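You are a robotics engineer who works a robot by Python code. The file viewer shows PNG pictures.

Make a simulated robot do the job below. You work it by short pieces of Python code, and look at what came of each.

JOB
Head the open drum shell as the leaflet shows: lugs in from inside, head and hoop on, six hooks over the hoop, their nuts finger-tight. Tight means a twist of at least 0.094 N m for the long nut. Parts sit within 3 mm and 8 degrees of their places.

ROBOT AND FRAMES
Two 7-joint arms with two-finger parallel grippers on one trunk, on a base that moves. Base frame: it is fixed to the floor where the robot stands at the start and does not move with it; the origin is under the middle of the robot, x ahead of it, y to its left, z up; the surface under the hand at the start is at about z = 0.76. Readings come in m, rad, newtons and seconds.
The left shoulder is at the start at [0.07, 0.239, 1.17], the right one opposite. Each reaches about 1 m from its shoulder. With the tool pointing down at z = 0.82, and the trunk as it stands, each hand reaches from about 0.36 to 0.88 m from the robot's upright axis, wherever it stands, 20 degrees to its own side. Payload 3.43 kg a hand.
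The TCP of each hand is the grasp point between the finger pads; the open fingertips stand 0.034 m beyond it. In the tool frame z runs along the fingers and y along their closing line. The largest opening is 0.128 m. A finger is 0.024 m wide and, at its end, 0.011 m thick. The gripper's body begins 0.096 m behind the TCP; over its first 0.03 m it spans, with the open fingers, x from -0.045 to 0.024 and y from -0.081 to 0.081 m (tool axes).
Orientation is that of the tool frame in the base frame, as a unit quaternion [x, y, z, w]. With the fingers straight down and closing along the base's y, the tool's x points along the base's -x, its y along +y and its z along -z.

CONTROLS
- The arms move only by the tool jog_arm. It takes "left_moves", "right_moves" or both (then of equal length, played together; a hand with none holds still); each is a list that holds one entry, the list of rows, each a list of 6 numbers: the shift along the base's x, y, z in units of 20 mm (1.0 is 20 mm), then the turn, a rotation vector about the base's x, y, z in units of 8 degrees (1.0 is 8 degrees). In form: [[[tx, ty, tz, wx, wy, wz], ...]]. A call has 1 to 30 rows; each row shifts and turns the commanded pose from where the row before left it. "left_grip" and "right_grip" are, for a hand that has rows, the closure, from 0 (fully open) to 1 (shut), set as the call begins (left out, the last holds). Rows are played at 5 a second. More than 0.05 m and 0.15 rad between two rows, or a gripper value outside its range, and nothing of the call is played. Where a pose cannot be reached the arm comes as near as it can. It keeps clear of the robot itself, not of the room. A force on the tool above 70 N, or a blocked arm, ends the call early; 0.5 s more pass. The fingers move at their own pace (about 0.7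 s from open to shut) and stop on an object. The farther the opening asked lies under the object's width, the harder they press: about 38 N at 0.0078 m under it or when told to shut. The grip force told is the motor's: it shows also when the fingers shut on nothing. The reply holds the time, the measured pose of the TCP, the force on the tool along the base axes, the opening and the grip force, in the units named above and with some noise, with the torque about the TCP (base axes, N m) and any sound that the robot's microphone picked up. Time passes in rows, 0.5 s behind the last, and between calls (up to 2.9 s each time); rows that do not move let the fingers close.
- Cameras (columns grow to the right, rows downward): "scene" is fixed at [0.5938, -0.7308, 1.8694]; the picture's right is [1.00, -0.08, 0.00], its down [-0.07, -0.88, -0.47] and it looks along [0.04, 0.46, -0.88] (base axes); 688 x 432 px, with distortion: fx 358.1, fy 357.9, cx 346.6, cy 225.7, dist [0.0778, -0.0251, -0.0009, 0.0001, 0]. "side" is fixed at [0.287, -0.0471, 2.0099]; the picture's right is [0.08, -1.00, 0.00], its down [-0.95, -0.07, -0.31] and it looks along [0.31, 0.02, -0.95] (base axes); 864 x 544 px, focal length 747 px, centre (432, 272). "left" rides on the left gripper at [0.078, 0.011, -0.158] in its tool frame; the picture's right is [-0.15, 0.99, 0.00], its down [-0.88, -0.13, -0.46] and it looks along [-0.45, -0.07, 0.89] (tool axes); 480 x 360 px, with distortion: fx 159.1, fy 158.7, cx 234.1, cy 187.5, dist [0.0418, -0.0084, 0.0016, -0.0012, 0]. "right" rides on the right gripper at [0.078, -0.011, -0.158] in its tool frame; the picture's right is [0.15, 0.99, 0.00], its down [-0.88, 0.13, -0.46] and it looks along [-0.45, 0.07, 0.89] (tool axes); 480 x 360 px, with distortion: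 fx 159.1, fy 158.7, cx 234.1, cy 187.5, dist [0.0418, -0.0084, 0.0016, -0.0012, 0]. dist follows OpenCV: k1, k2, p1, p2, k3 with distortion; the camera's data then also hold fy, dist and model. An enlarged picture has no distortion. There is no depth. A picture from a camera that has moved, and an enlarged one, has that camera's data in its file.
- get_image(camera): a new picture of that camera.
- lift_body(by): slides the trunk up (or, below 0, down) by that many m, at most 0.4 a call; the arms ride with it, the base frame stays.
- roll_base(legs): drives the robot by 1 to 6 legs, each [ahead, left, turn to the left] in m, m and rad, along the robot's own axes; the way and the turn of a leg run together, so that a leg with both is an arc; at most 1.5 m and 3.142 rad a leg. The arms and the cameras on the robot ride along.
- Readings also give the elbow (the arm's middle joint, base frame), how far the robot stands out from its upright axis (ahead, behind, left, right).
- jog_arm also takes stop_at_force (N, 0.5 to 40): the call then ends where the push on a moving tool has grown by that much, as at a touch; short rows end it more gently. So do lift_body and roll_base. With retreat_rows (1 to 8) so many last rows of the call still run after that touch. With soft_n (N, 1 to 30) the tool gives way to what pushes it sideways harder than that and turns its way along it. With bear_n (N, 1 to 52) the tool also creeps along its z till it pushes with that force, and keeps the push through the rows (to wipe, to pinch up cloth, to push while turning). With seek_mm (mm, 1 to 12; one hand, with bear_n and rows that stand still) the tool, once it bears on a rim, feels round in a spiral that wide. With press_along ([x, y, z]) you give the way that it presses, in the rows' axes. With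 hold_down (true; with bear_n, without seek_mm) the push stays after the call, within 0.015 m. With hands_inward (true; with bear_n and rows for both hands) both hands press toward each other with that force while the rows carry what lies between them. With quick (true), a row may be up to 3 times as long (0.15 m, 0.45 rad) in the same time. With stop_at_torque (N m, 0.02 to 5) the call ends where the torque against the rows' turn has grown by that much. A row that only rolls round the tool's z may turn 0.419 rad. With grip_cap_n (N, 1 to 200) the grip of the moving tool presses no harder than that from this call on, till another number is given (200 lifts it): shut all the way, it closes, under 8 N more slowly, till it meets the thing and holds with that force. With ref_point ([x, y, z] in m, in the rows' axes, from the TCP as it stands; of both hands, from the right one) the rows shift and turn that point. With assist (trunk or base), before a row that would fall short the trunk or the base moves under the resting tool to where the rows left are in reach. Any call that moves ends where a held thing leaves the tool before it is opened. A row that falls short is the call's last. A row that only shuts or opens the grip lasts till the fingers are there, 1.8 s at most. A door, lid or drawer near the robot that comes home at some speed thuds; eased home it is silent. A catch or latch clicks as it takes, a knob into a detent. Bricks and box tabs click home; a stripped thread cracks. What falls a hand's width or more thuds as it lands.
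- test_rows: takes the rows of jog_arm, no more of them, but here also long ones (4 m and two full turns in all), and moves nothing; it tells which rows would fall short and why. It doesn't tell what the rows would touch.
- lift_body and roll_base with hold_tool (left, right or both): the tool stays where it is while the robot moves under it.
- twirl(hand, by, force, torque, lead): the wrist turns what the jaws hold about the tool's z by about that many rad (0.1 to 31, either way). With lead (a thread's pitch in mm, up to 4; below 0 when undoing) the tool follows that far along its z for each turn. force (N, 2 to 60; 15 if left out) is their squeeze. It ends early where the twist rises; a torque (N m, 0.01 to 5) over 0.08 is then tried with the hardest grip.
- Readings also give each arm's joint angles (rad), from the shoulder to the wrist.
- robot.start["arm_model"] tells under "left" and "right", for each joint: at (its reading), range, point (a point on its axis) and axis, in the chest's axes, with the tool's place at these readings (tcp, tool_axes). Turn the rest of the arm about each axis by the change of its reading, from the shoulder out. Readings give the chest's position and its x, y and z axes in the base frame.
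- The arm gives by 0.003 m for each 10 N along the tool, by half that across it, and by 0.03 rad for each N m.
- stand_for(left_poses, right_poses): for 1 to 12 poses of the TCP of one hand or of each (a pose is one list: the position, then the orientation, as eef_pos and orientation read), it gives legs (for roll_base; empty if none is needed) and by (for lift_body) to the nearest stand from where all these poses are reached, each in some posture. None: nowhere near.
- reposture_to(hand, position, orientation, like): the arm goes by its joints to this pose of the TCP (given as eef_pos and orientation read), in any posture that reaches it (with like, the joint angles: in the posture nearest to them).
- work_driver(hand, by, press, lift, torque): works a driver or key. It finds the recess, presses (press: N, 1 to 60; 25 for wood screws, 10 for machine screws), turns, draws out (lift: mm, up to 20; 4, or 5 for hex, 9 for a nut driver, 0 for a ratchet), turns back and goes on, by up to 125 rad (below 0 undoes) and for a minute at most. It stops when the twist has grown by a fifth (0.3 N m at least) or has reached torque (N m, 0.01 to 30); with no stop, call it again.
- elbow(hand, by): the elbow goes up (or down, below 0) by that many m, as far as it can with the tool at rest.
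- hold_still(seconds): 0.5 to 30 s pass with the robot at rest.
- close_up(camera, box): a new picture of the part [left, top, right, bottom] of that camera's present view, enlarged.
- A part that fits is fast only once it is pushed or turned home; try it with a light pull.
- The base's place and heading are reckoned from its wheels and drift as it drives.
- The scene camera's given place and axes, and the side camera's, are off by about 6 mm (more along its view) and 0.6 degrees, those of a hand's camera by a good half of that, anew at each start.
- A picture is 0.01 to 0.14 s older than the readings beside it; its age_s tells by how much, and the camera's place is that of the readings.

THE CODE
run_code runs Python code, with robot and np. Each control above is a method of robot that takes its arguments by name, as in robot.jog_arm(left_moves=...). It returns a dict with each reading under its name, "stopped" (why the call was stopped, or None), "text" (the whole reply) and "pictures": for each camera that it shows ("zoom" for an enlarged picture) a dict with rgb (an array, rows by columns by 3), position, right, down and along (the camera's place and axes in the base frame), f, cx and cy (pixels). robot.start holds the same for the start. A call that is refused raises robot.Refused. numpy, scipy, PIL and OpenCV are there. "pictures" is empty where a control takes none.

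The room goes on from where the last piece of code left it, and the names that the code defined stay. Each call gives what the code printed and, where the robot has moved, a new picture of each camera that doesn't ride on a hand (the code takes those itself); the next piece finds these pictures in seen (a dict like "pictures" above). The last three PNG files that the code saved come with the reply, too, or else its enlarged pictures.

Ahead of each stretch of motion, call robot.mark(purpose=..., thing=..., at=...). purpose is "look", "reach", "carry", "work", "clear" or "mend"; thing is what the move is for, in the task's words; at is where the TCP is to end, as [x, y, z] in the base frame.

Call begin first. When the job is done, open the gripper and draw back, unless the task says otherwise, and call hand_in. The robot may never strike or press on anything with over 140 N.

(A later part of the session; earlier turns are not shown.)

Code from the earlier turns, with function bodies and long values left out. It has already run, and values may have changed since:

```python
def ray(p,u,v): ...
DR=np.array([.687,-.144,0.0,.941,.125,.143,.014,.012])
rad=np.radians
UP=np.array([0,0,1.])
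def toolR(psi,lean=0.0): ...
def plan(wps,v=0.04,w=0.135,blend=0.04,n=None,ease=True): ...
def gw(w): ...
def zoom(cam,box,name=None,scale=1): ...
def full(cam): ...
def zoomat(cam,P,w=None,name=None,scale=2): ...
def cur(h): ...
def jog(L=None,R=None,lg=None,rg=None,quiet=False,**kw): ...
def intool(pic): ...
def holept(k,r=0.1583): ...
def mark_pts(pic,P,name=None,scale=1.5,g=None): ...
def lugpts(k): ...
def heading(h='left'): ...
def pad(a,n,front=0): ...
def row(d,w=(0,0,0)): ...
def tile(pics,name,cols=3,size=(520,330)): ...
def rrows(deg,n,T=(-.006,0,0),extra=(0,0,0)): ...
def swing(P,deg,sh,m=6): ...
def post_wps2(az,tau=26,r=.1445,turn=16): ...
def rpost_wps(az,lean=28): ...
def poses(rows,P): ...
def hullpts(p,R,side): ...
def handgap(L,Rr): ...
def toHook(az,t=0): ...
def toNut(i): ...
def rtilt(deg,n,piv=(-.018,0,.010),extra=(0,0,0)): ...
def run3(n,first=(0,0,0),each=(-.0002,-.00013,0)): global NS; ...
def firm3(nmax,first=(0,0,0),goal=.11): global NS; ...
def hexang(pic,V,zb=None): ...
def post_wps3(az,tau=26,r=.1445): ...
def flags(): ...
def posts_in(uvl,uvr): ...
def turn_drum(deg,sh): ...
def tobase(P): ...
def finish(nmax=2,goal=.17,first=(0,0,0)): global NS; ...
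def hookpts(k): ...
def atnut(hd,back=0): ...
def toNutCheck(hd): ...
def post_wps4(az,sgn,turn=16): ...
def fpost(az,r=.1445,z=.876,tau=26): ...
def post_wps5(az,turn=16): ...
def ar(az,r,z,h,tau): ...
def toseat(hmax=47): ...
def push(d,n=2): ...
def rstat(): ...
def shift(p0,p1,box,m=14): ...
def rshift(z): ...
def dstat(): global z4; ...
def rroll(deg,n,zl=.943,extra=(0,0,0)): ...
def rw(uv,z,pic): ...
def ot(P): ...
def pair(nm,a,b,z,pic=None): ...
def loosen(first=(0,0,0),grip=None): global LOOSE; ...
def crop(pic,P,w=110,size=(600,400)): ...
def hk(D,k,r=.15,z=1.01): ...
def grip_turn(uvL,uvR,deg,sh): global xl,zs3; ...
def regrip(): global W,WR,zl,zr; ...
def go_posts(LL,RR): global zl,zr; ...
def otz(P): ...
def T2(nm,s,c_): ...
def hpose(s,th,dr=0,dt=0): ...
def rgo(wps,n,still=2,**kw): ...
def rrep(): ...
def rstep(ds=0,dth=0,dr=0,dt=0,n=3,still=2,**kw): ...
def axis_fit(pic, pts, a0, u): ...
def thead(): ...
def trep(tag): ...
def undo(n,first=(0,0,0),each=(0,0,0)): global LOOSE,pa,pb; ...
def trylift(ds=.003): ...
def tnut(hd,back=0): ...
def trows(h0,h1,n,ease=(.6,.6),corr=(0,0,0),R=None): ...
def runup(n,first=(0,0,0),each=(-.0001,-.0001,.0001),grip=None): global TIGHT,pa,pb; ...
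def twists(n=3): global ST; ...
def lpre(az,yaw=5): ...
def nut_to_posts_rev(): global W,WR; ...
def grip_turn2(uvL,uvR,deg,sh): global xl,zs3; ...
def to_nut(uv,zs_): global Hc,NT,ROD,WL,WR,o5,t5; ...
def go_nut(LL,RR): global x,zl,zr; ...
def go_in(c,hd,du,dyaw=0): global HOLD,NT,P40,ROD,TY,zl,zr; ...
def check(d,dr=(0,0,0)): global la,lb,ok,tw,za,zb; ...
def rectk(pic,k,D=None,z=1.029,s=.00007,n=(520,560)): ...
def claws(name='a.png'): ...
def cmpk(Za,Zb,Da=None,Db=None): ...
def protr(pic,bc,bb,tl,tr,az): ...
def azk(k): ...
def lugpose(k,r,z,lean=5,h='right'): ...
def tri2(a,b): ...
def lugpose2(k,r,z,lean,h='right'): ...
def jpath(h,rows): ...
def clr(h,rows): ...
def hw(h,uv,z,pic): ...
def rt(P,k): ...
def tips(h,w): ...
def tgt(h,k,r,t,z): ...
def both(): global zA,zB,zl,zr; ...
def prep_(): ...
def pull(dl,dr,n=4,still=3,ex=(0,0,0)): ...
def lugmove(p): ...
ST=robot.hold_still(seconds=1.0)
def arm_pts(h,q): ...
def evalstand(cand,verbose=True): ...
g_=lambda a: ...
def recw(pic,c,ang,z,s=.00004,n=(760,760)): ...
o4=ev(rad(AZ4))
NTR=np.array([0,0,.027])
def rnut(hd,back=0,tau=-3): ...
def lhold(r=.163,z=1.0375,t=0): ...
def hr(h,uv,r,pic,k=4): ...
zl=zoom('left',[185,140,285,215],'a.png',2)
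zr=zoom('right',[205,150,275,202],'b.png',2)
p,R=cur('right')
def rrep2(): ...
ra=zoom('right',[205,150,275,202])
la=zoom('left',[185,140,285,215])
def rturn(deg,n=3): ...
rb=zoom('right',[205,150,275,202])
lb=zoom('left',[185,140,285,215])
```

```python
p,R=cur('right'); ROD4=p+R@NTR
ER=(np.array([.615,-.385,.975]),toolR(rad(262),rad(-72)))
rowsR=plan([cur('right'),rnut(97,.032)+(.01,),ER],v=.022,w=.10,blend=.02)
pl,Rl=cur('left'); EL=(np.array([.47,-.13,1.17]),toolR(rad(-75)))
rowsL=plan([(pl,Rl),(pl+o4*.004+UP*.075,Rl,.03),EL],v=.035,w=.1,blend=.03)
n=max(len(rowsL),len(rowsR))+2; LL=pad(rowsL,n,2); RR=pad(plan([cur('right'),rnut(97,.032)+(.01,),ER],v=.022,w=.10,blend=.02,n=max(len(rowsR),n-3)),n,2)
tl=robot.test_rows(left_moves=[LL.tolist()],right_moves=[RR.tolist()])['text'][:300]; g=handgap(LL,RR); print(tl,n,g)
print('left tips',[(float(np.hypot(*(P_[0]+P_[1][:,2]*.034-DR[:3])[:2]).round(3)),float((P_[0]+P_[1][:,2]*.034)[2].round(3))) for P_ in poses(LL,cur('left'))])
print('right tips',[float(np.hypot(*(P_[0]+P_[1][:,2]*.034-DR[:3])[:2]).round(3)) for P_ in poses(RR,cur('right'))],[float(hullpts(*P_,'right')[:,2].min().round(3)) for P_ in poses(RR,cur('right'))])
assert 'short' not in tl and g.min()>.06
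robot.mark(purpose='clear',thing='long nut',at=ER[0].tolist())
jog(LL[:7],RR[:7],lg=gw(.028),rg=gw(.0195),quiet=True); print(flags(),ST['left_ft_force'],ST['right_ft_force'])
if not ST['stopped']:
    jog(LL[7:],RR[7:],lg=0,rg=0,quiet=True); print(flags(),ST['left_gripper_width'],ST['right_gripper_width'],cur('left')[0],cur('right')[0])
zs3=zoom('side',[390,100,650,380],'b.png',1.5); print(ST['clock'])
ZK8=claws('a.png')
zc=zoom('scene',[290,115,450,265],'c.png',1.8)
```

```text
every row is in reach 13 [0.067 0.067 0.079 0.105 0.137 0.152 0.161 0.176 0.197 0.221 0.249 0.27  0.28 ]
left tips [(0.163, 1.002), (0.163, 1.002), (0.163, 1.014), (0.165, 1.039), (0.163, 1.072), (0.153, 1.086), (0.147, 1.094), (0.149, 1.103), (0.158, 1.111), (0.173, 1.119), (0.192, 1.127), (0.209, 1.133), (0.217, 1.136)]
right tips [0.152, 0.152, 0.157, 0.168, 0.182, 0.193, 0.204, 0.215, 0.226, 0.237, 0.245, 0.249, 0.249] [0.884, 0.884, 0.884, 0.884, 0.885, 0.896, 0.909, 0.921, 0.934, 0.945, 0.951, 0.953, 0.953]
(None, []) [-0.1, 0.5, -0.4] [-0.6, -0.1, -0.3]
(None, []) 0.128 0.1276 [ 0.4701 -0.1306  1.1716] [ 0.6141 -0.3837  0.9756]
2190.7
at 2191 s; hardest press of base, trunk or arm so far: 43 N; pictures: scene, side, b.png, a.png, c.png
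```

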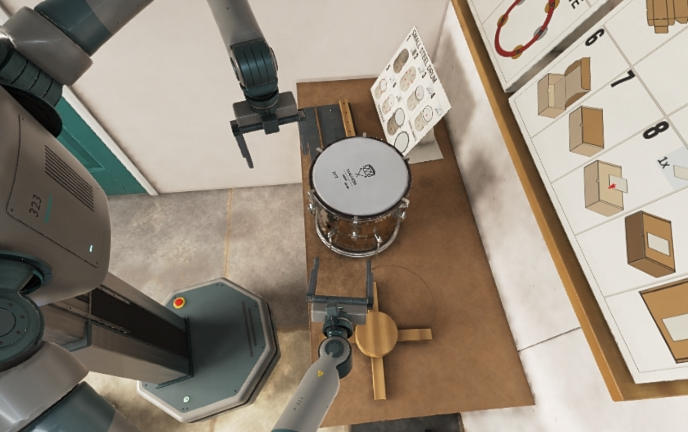

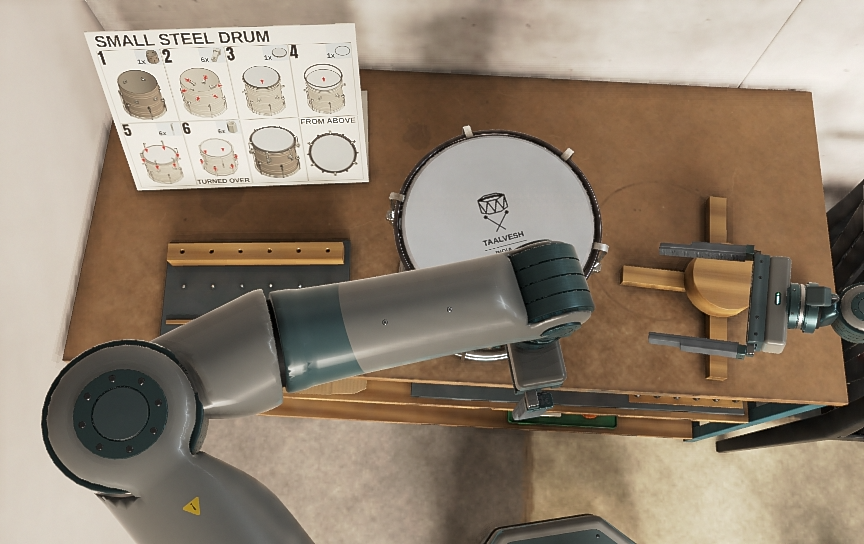

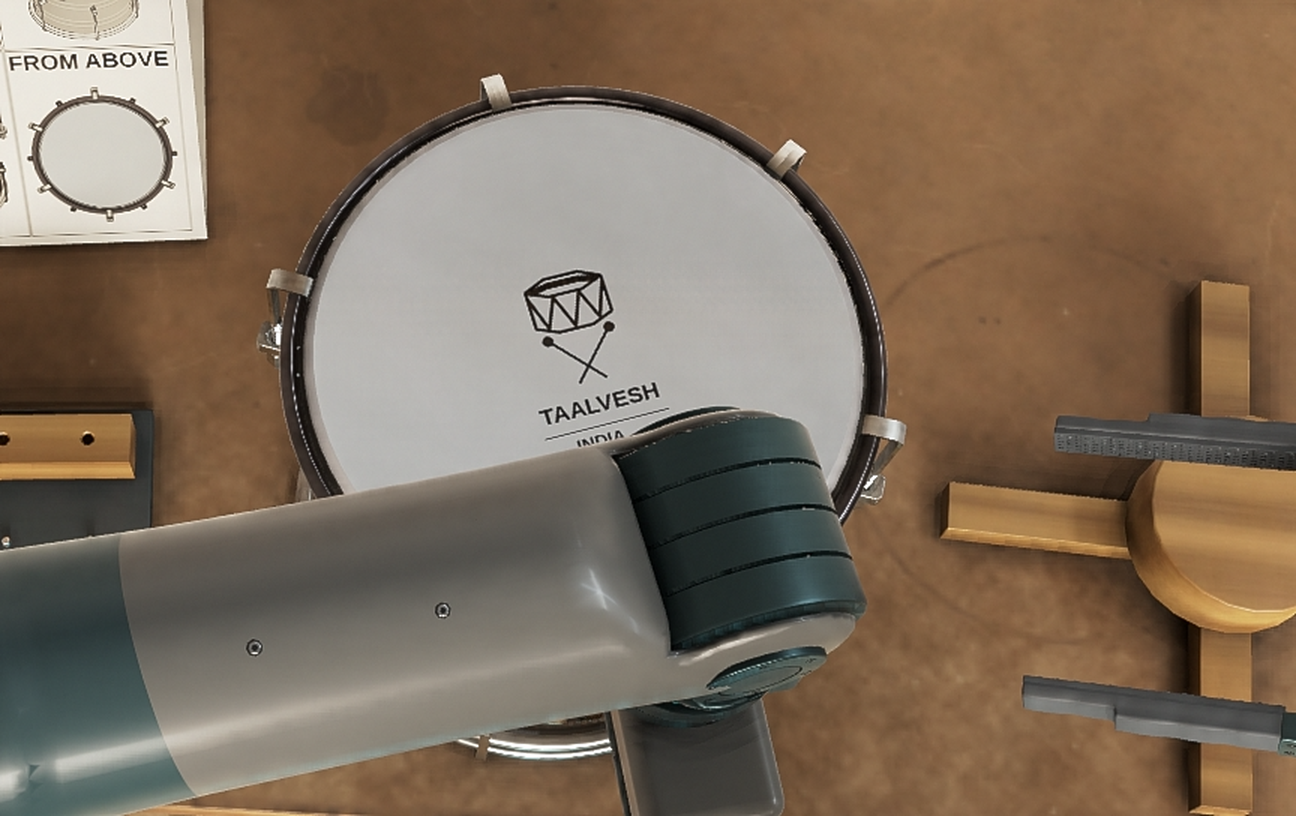

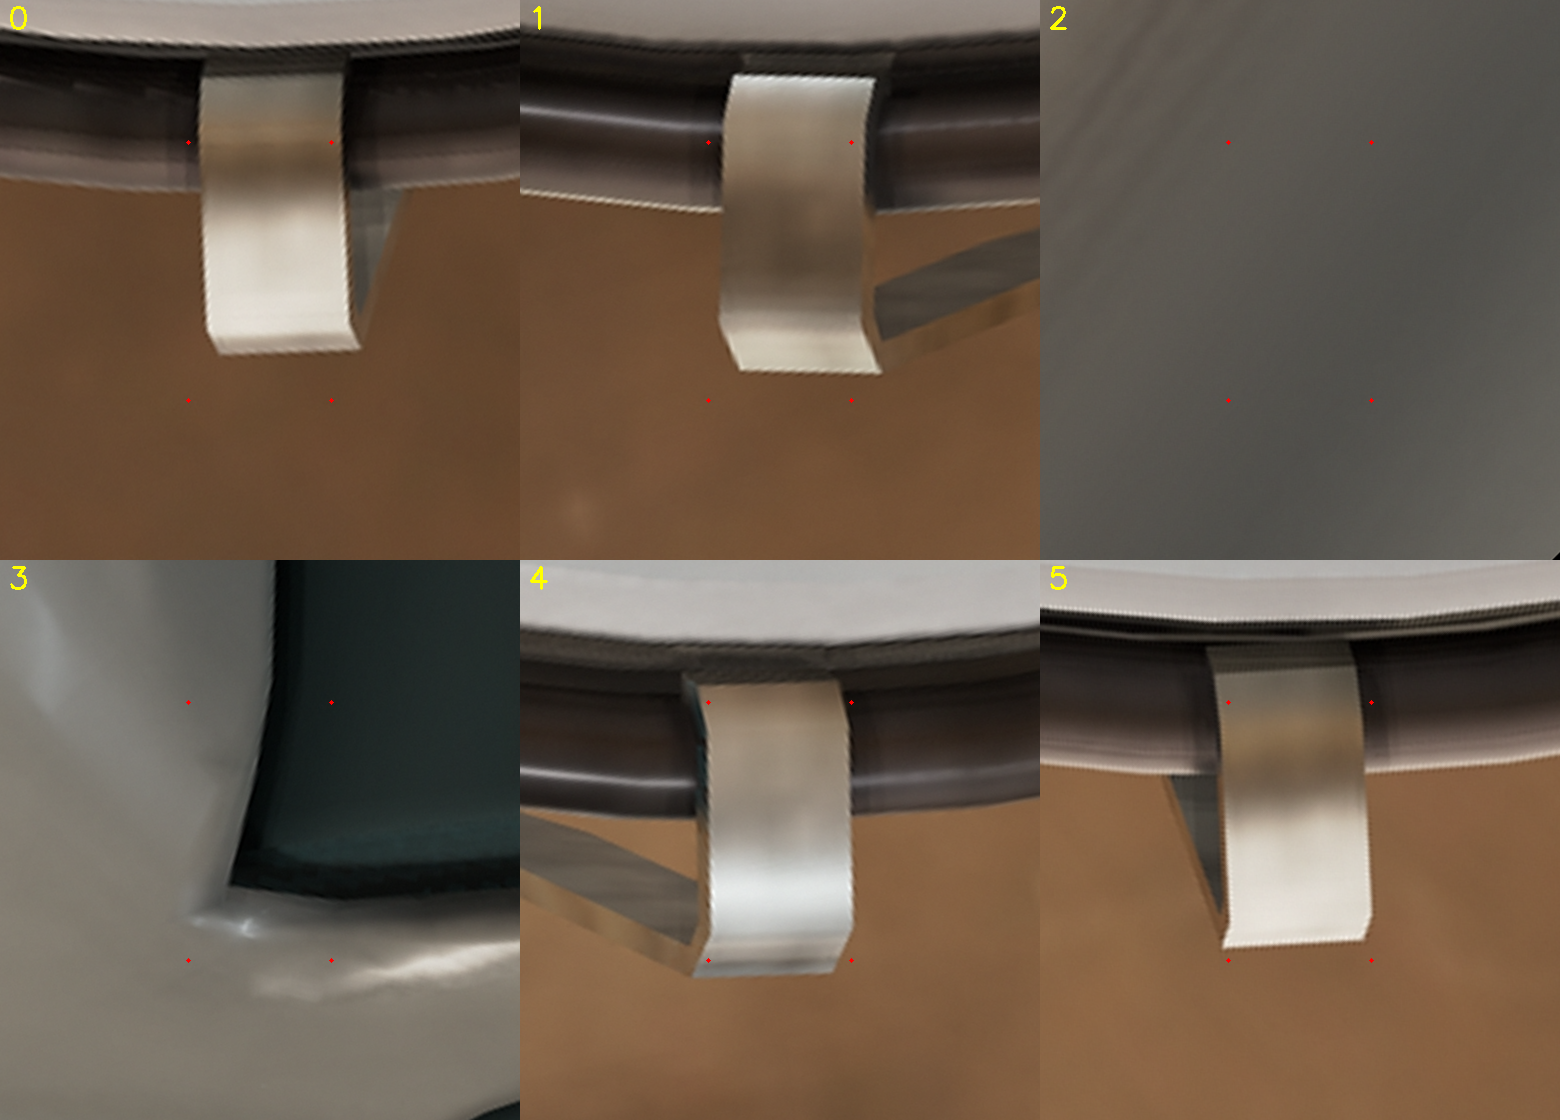

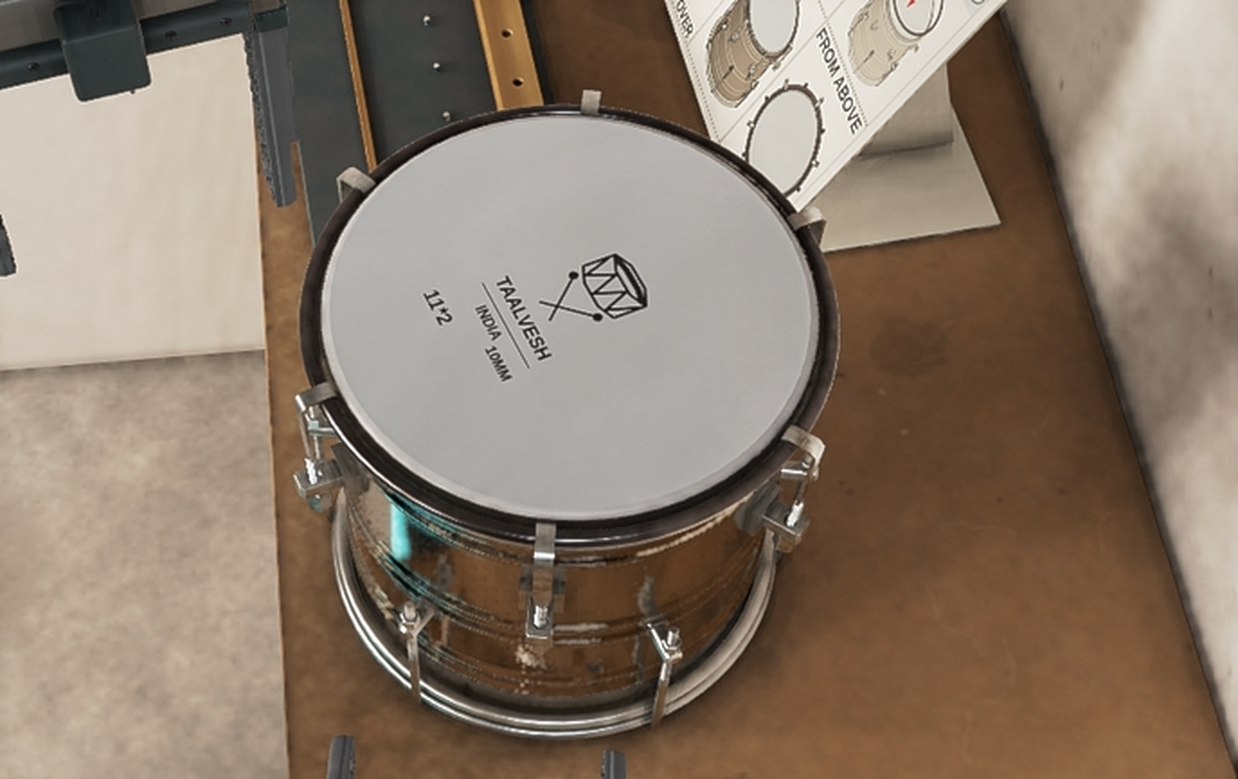

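```python
Zs=[zoomat('scene',hookpts(k)[:4].mean(0),w=40) for k in range(6)]
tile([rectk(Zs[k],k) for k in range(6)],'a.png',3,(520,560))
Zl=[zoomat('scene',holept(k)+UP*.03,w=62) for k in(3,4,5)]+[zoomat('side',holept(4)+UP*.03,w=80)]
tile([mark_pts(q,np.r_[lugpts(k),hookpts(k)],None,1) for q,k in zip(Zl,(3,4,5,4))],'b.png',2,(800,503))
tile([robot.start['pictures']['side'],full('side'),robot.start['pictures']['scene'],full('scene')],'c.png',2,(864,544))
```

```text
at 2191 s; hardest press of base, trunk or arm so far: 43 N; pictures: a.png, b.png, c.png
```

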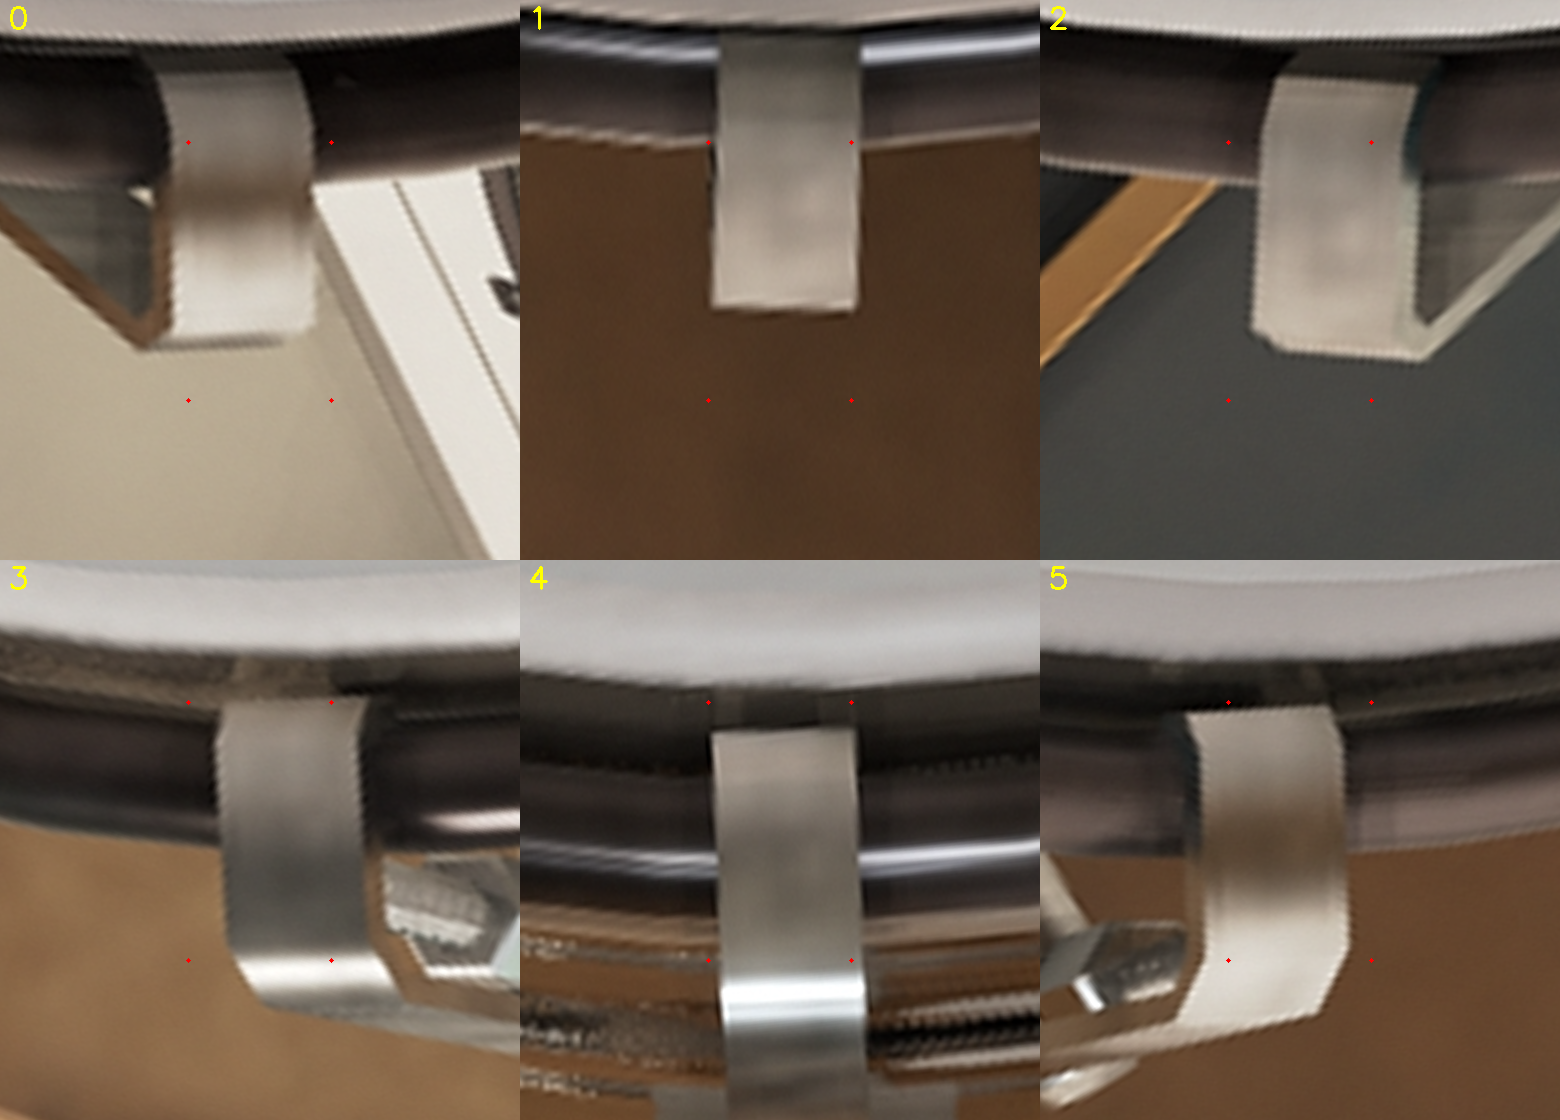

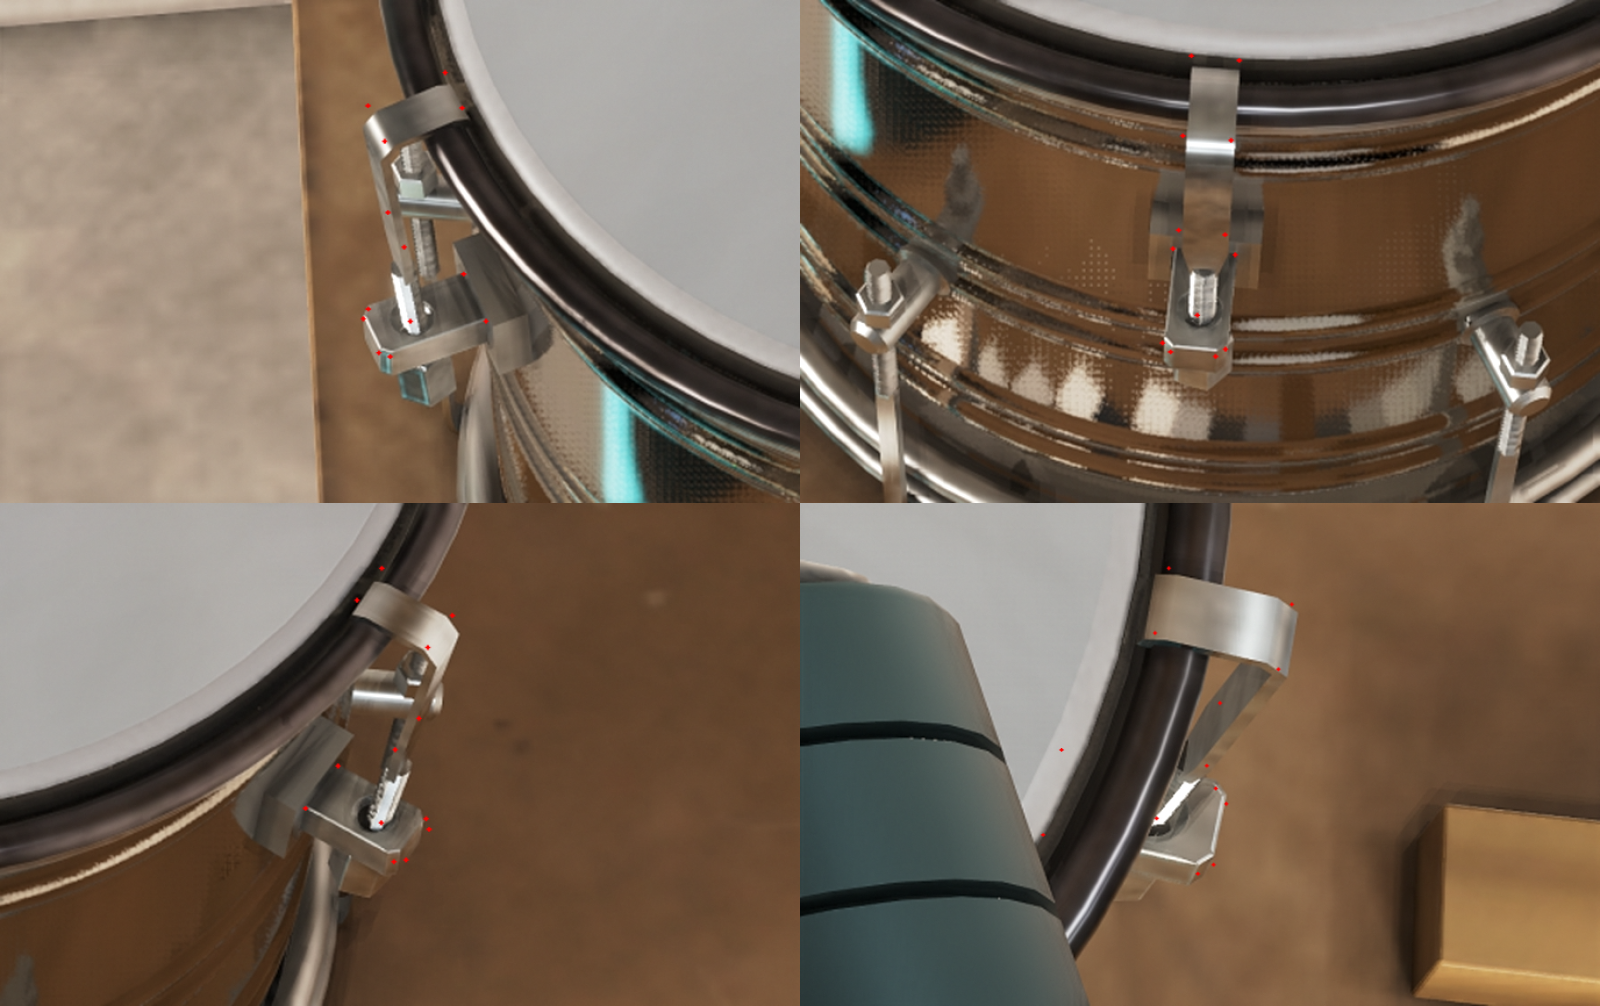

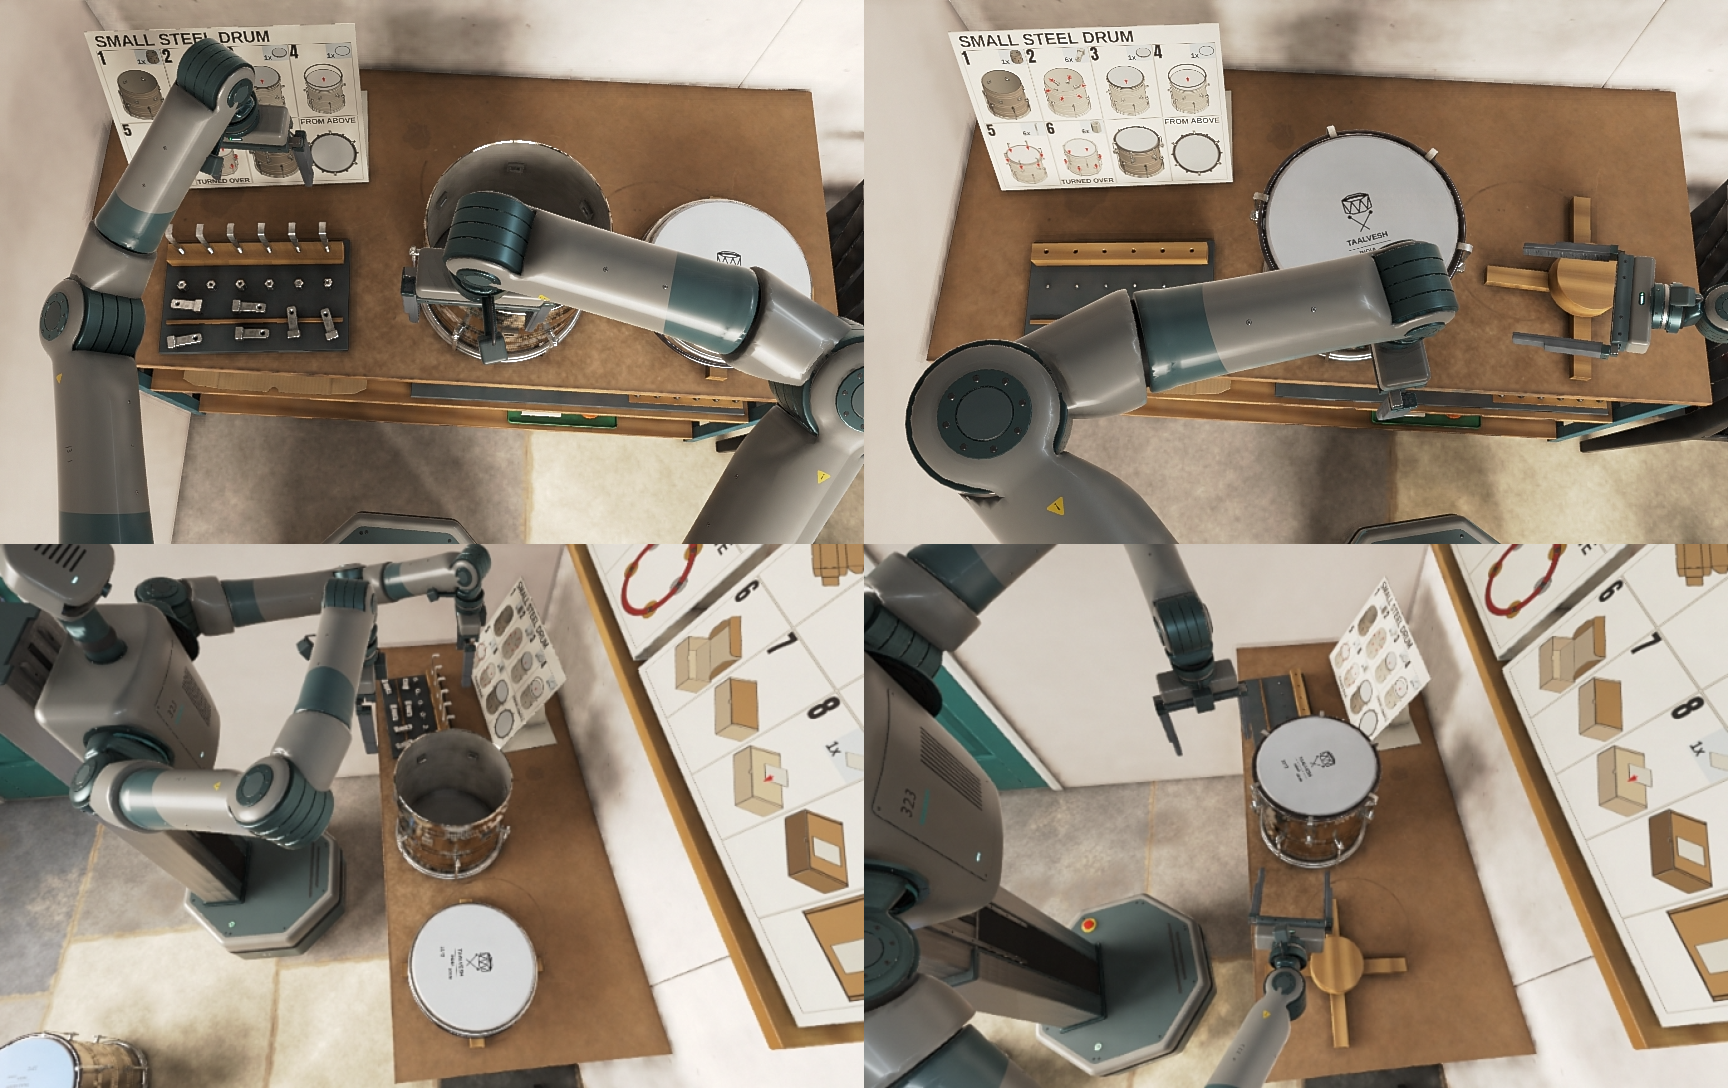

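Request:
hand_in()

```text
Handed in.
```

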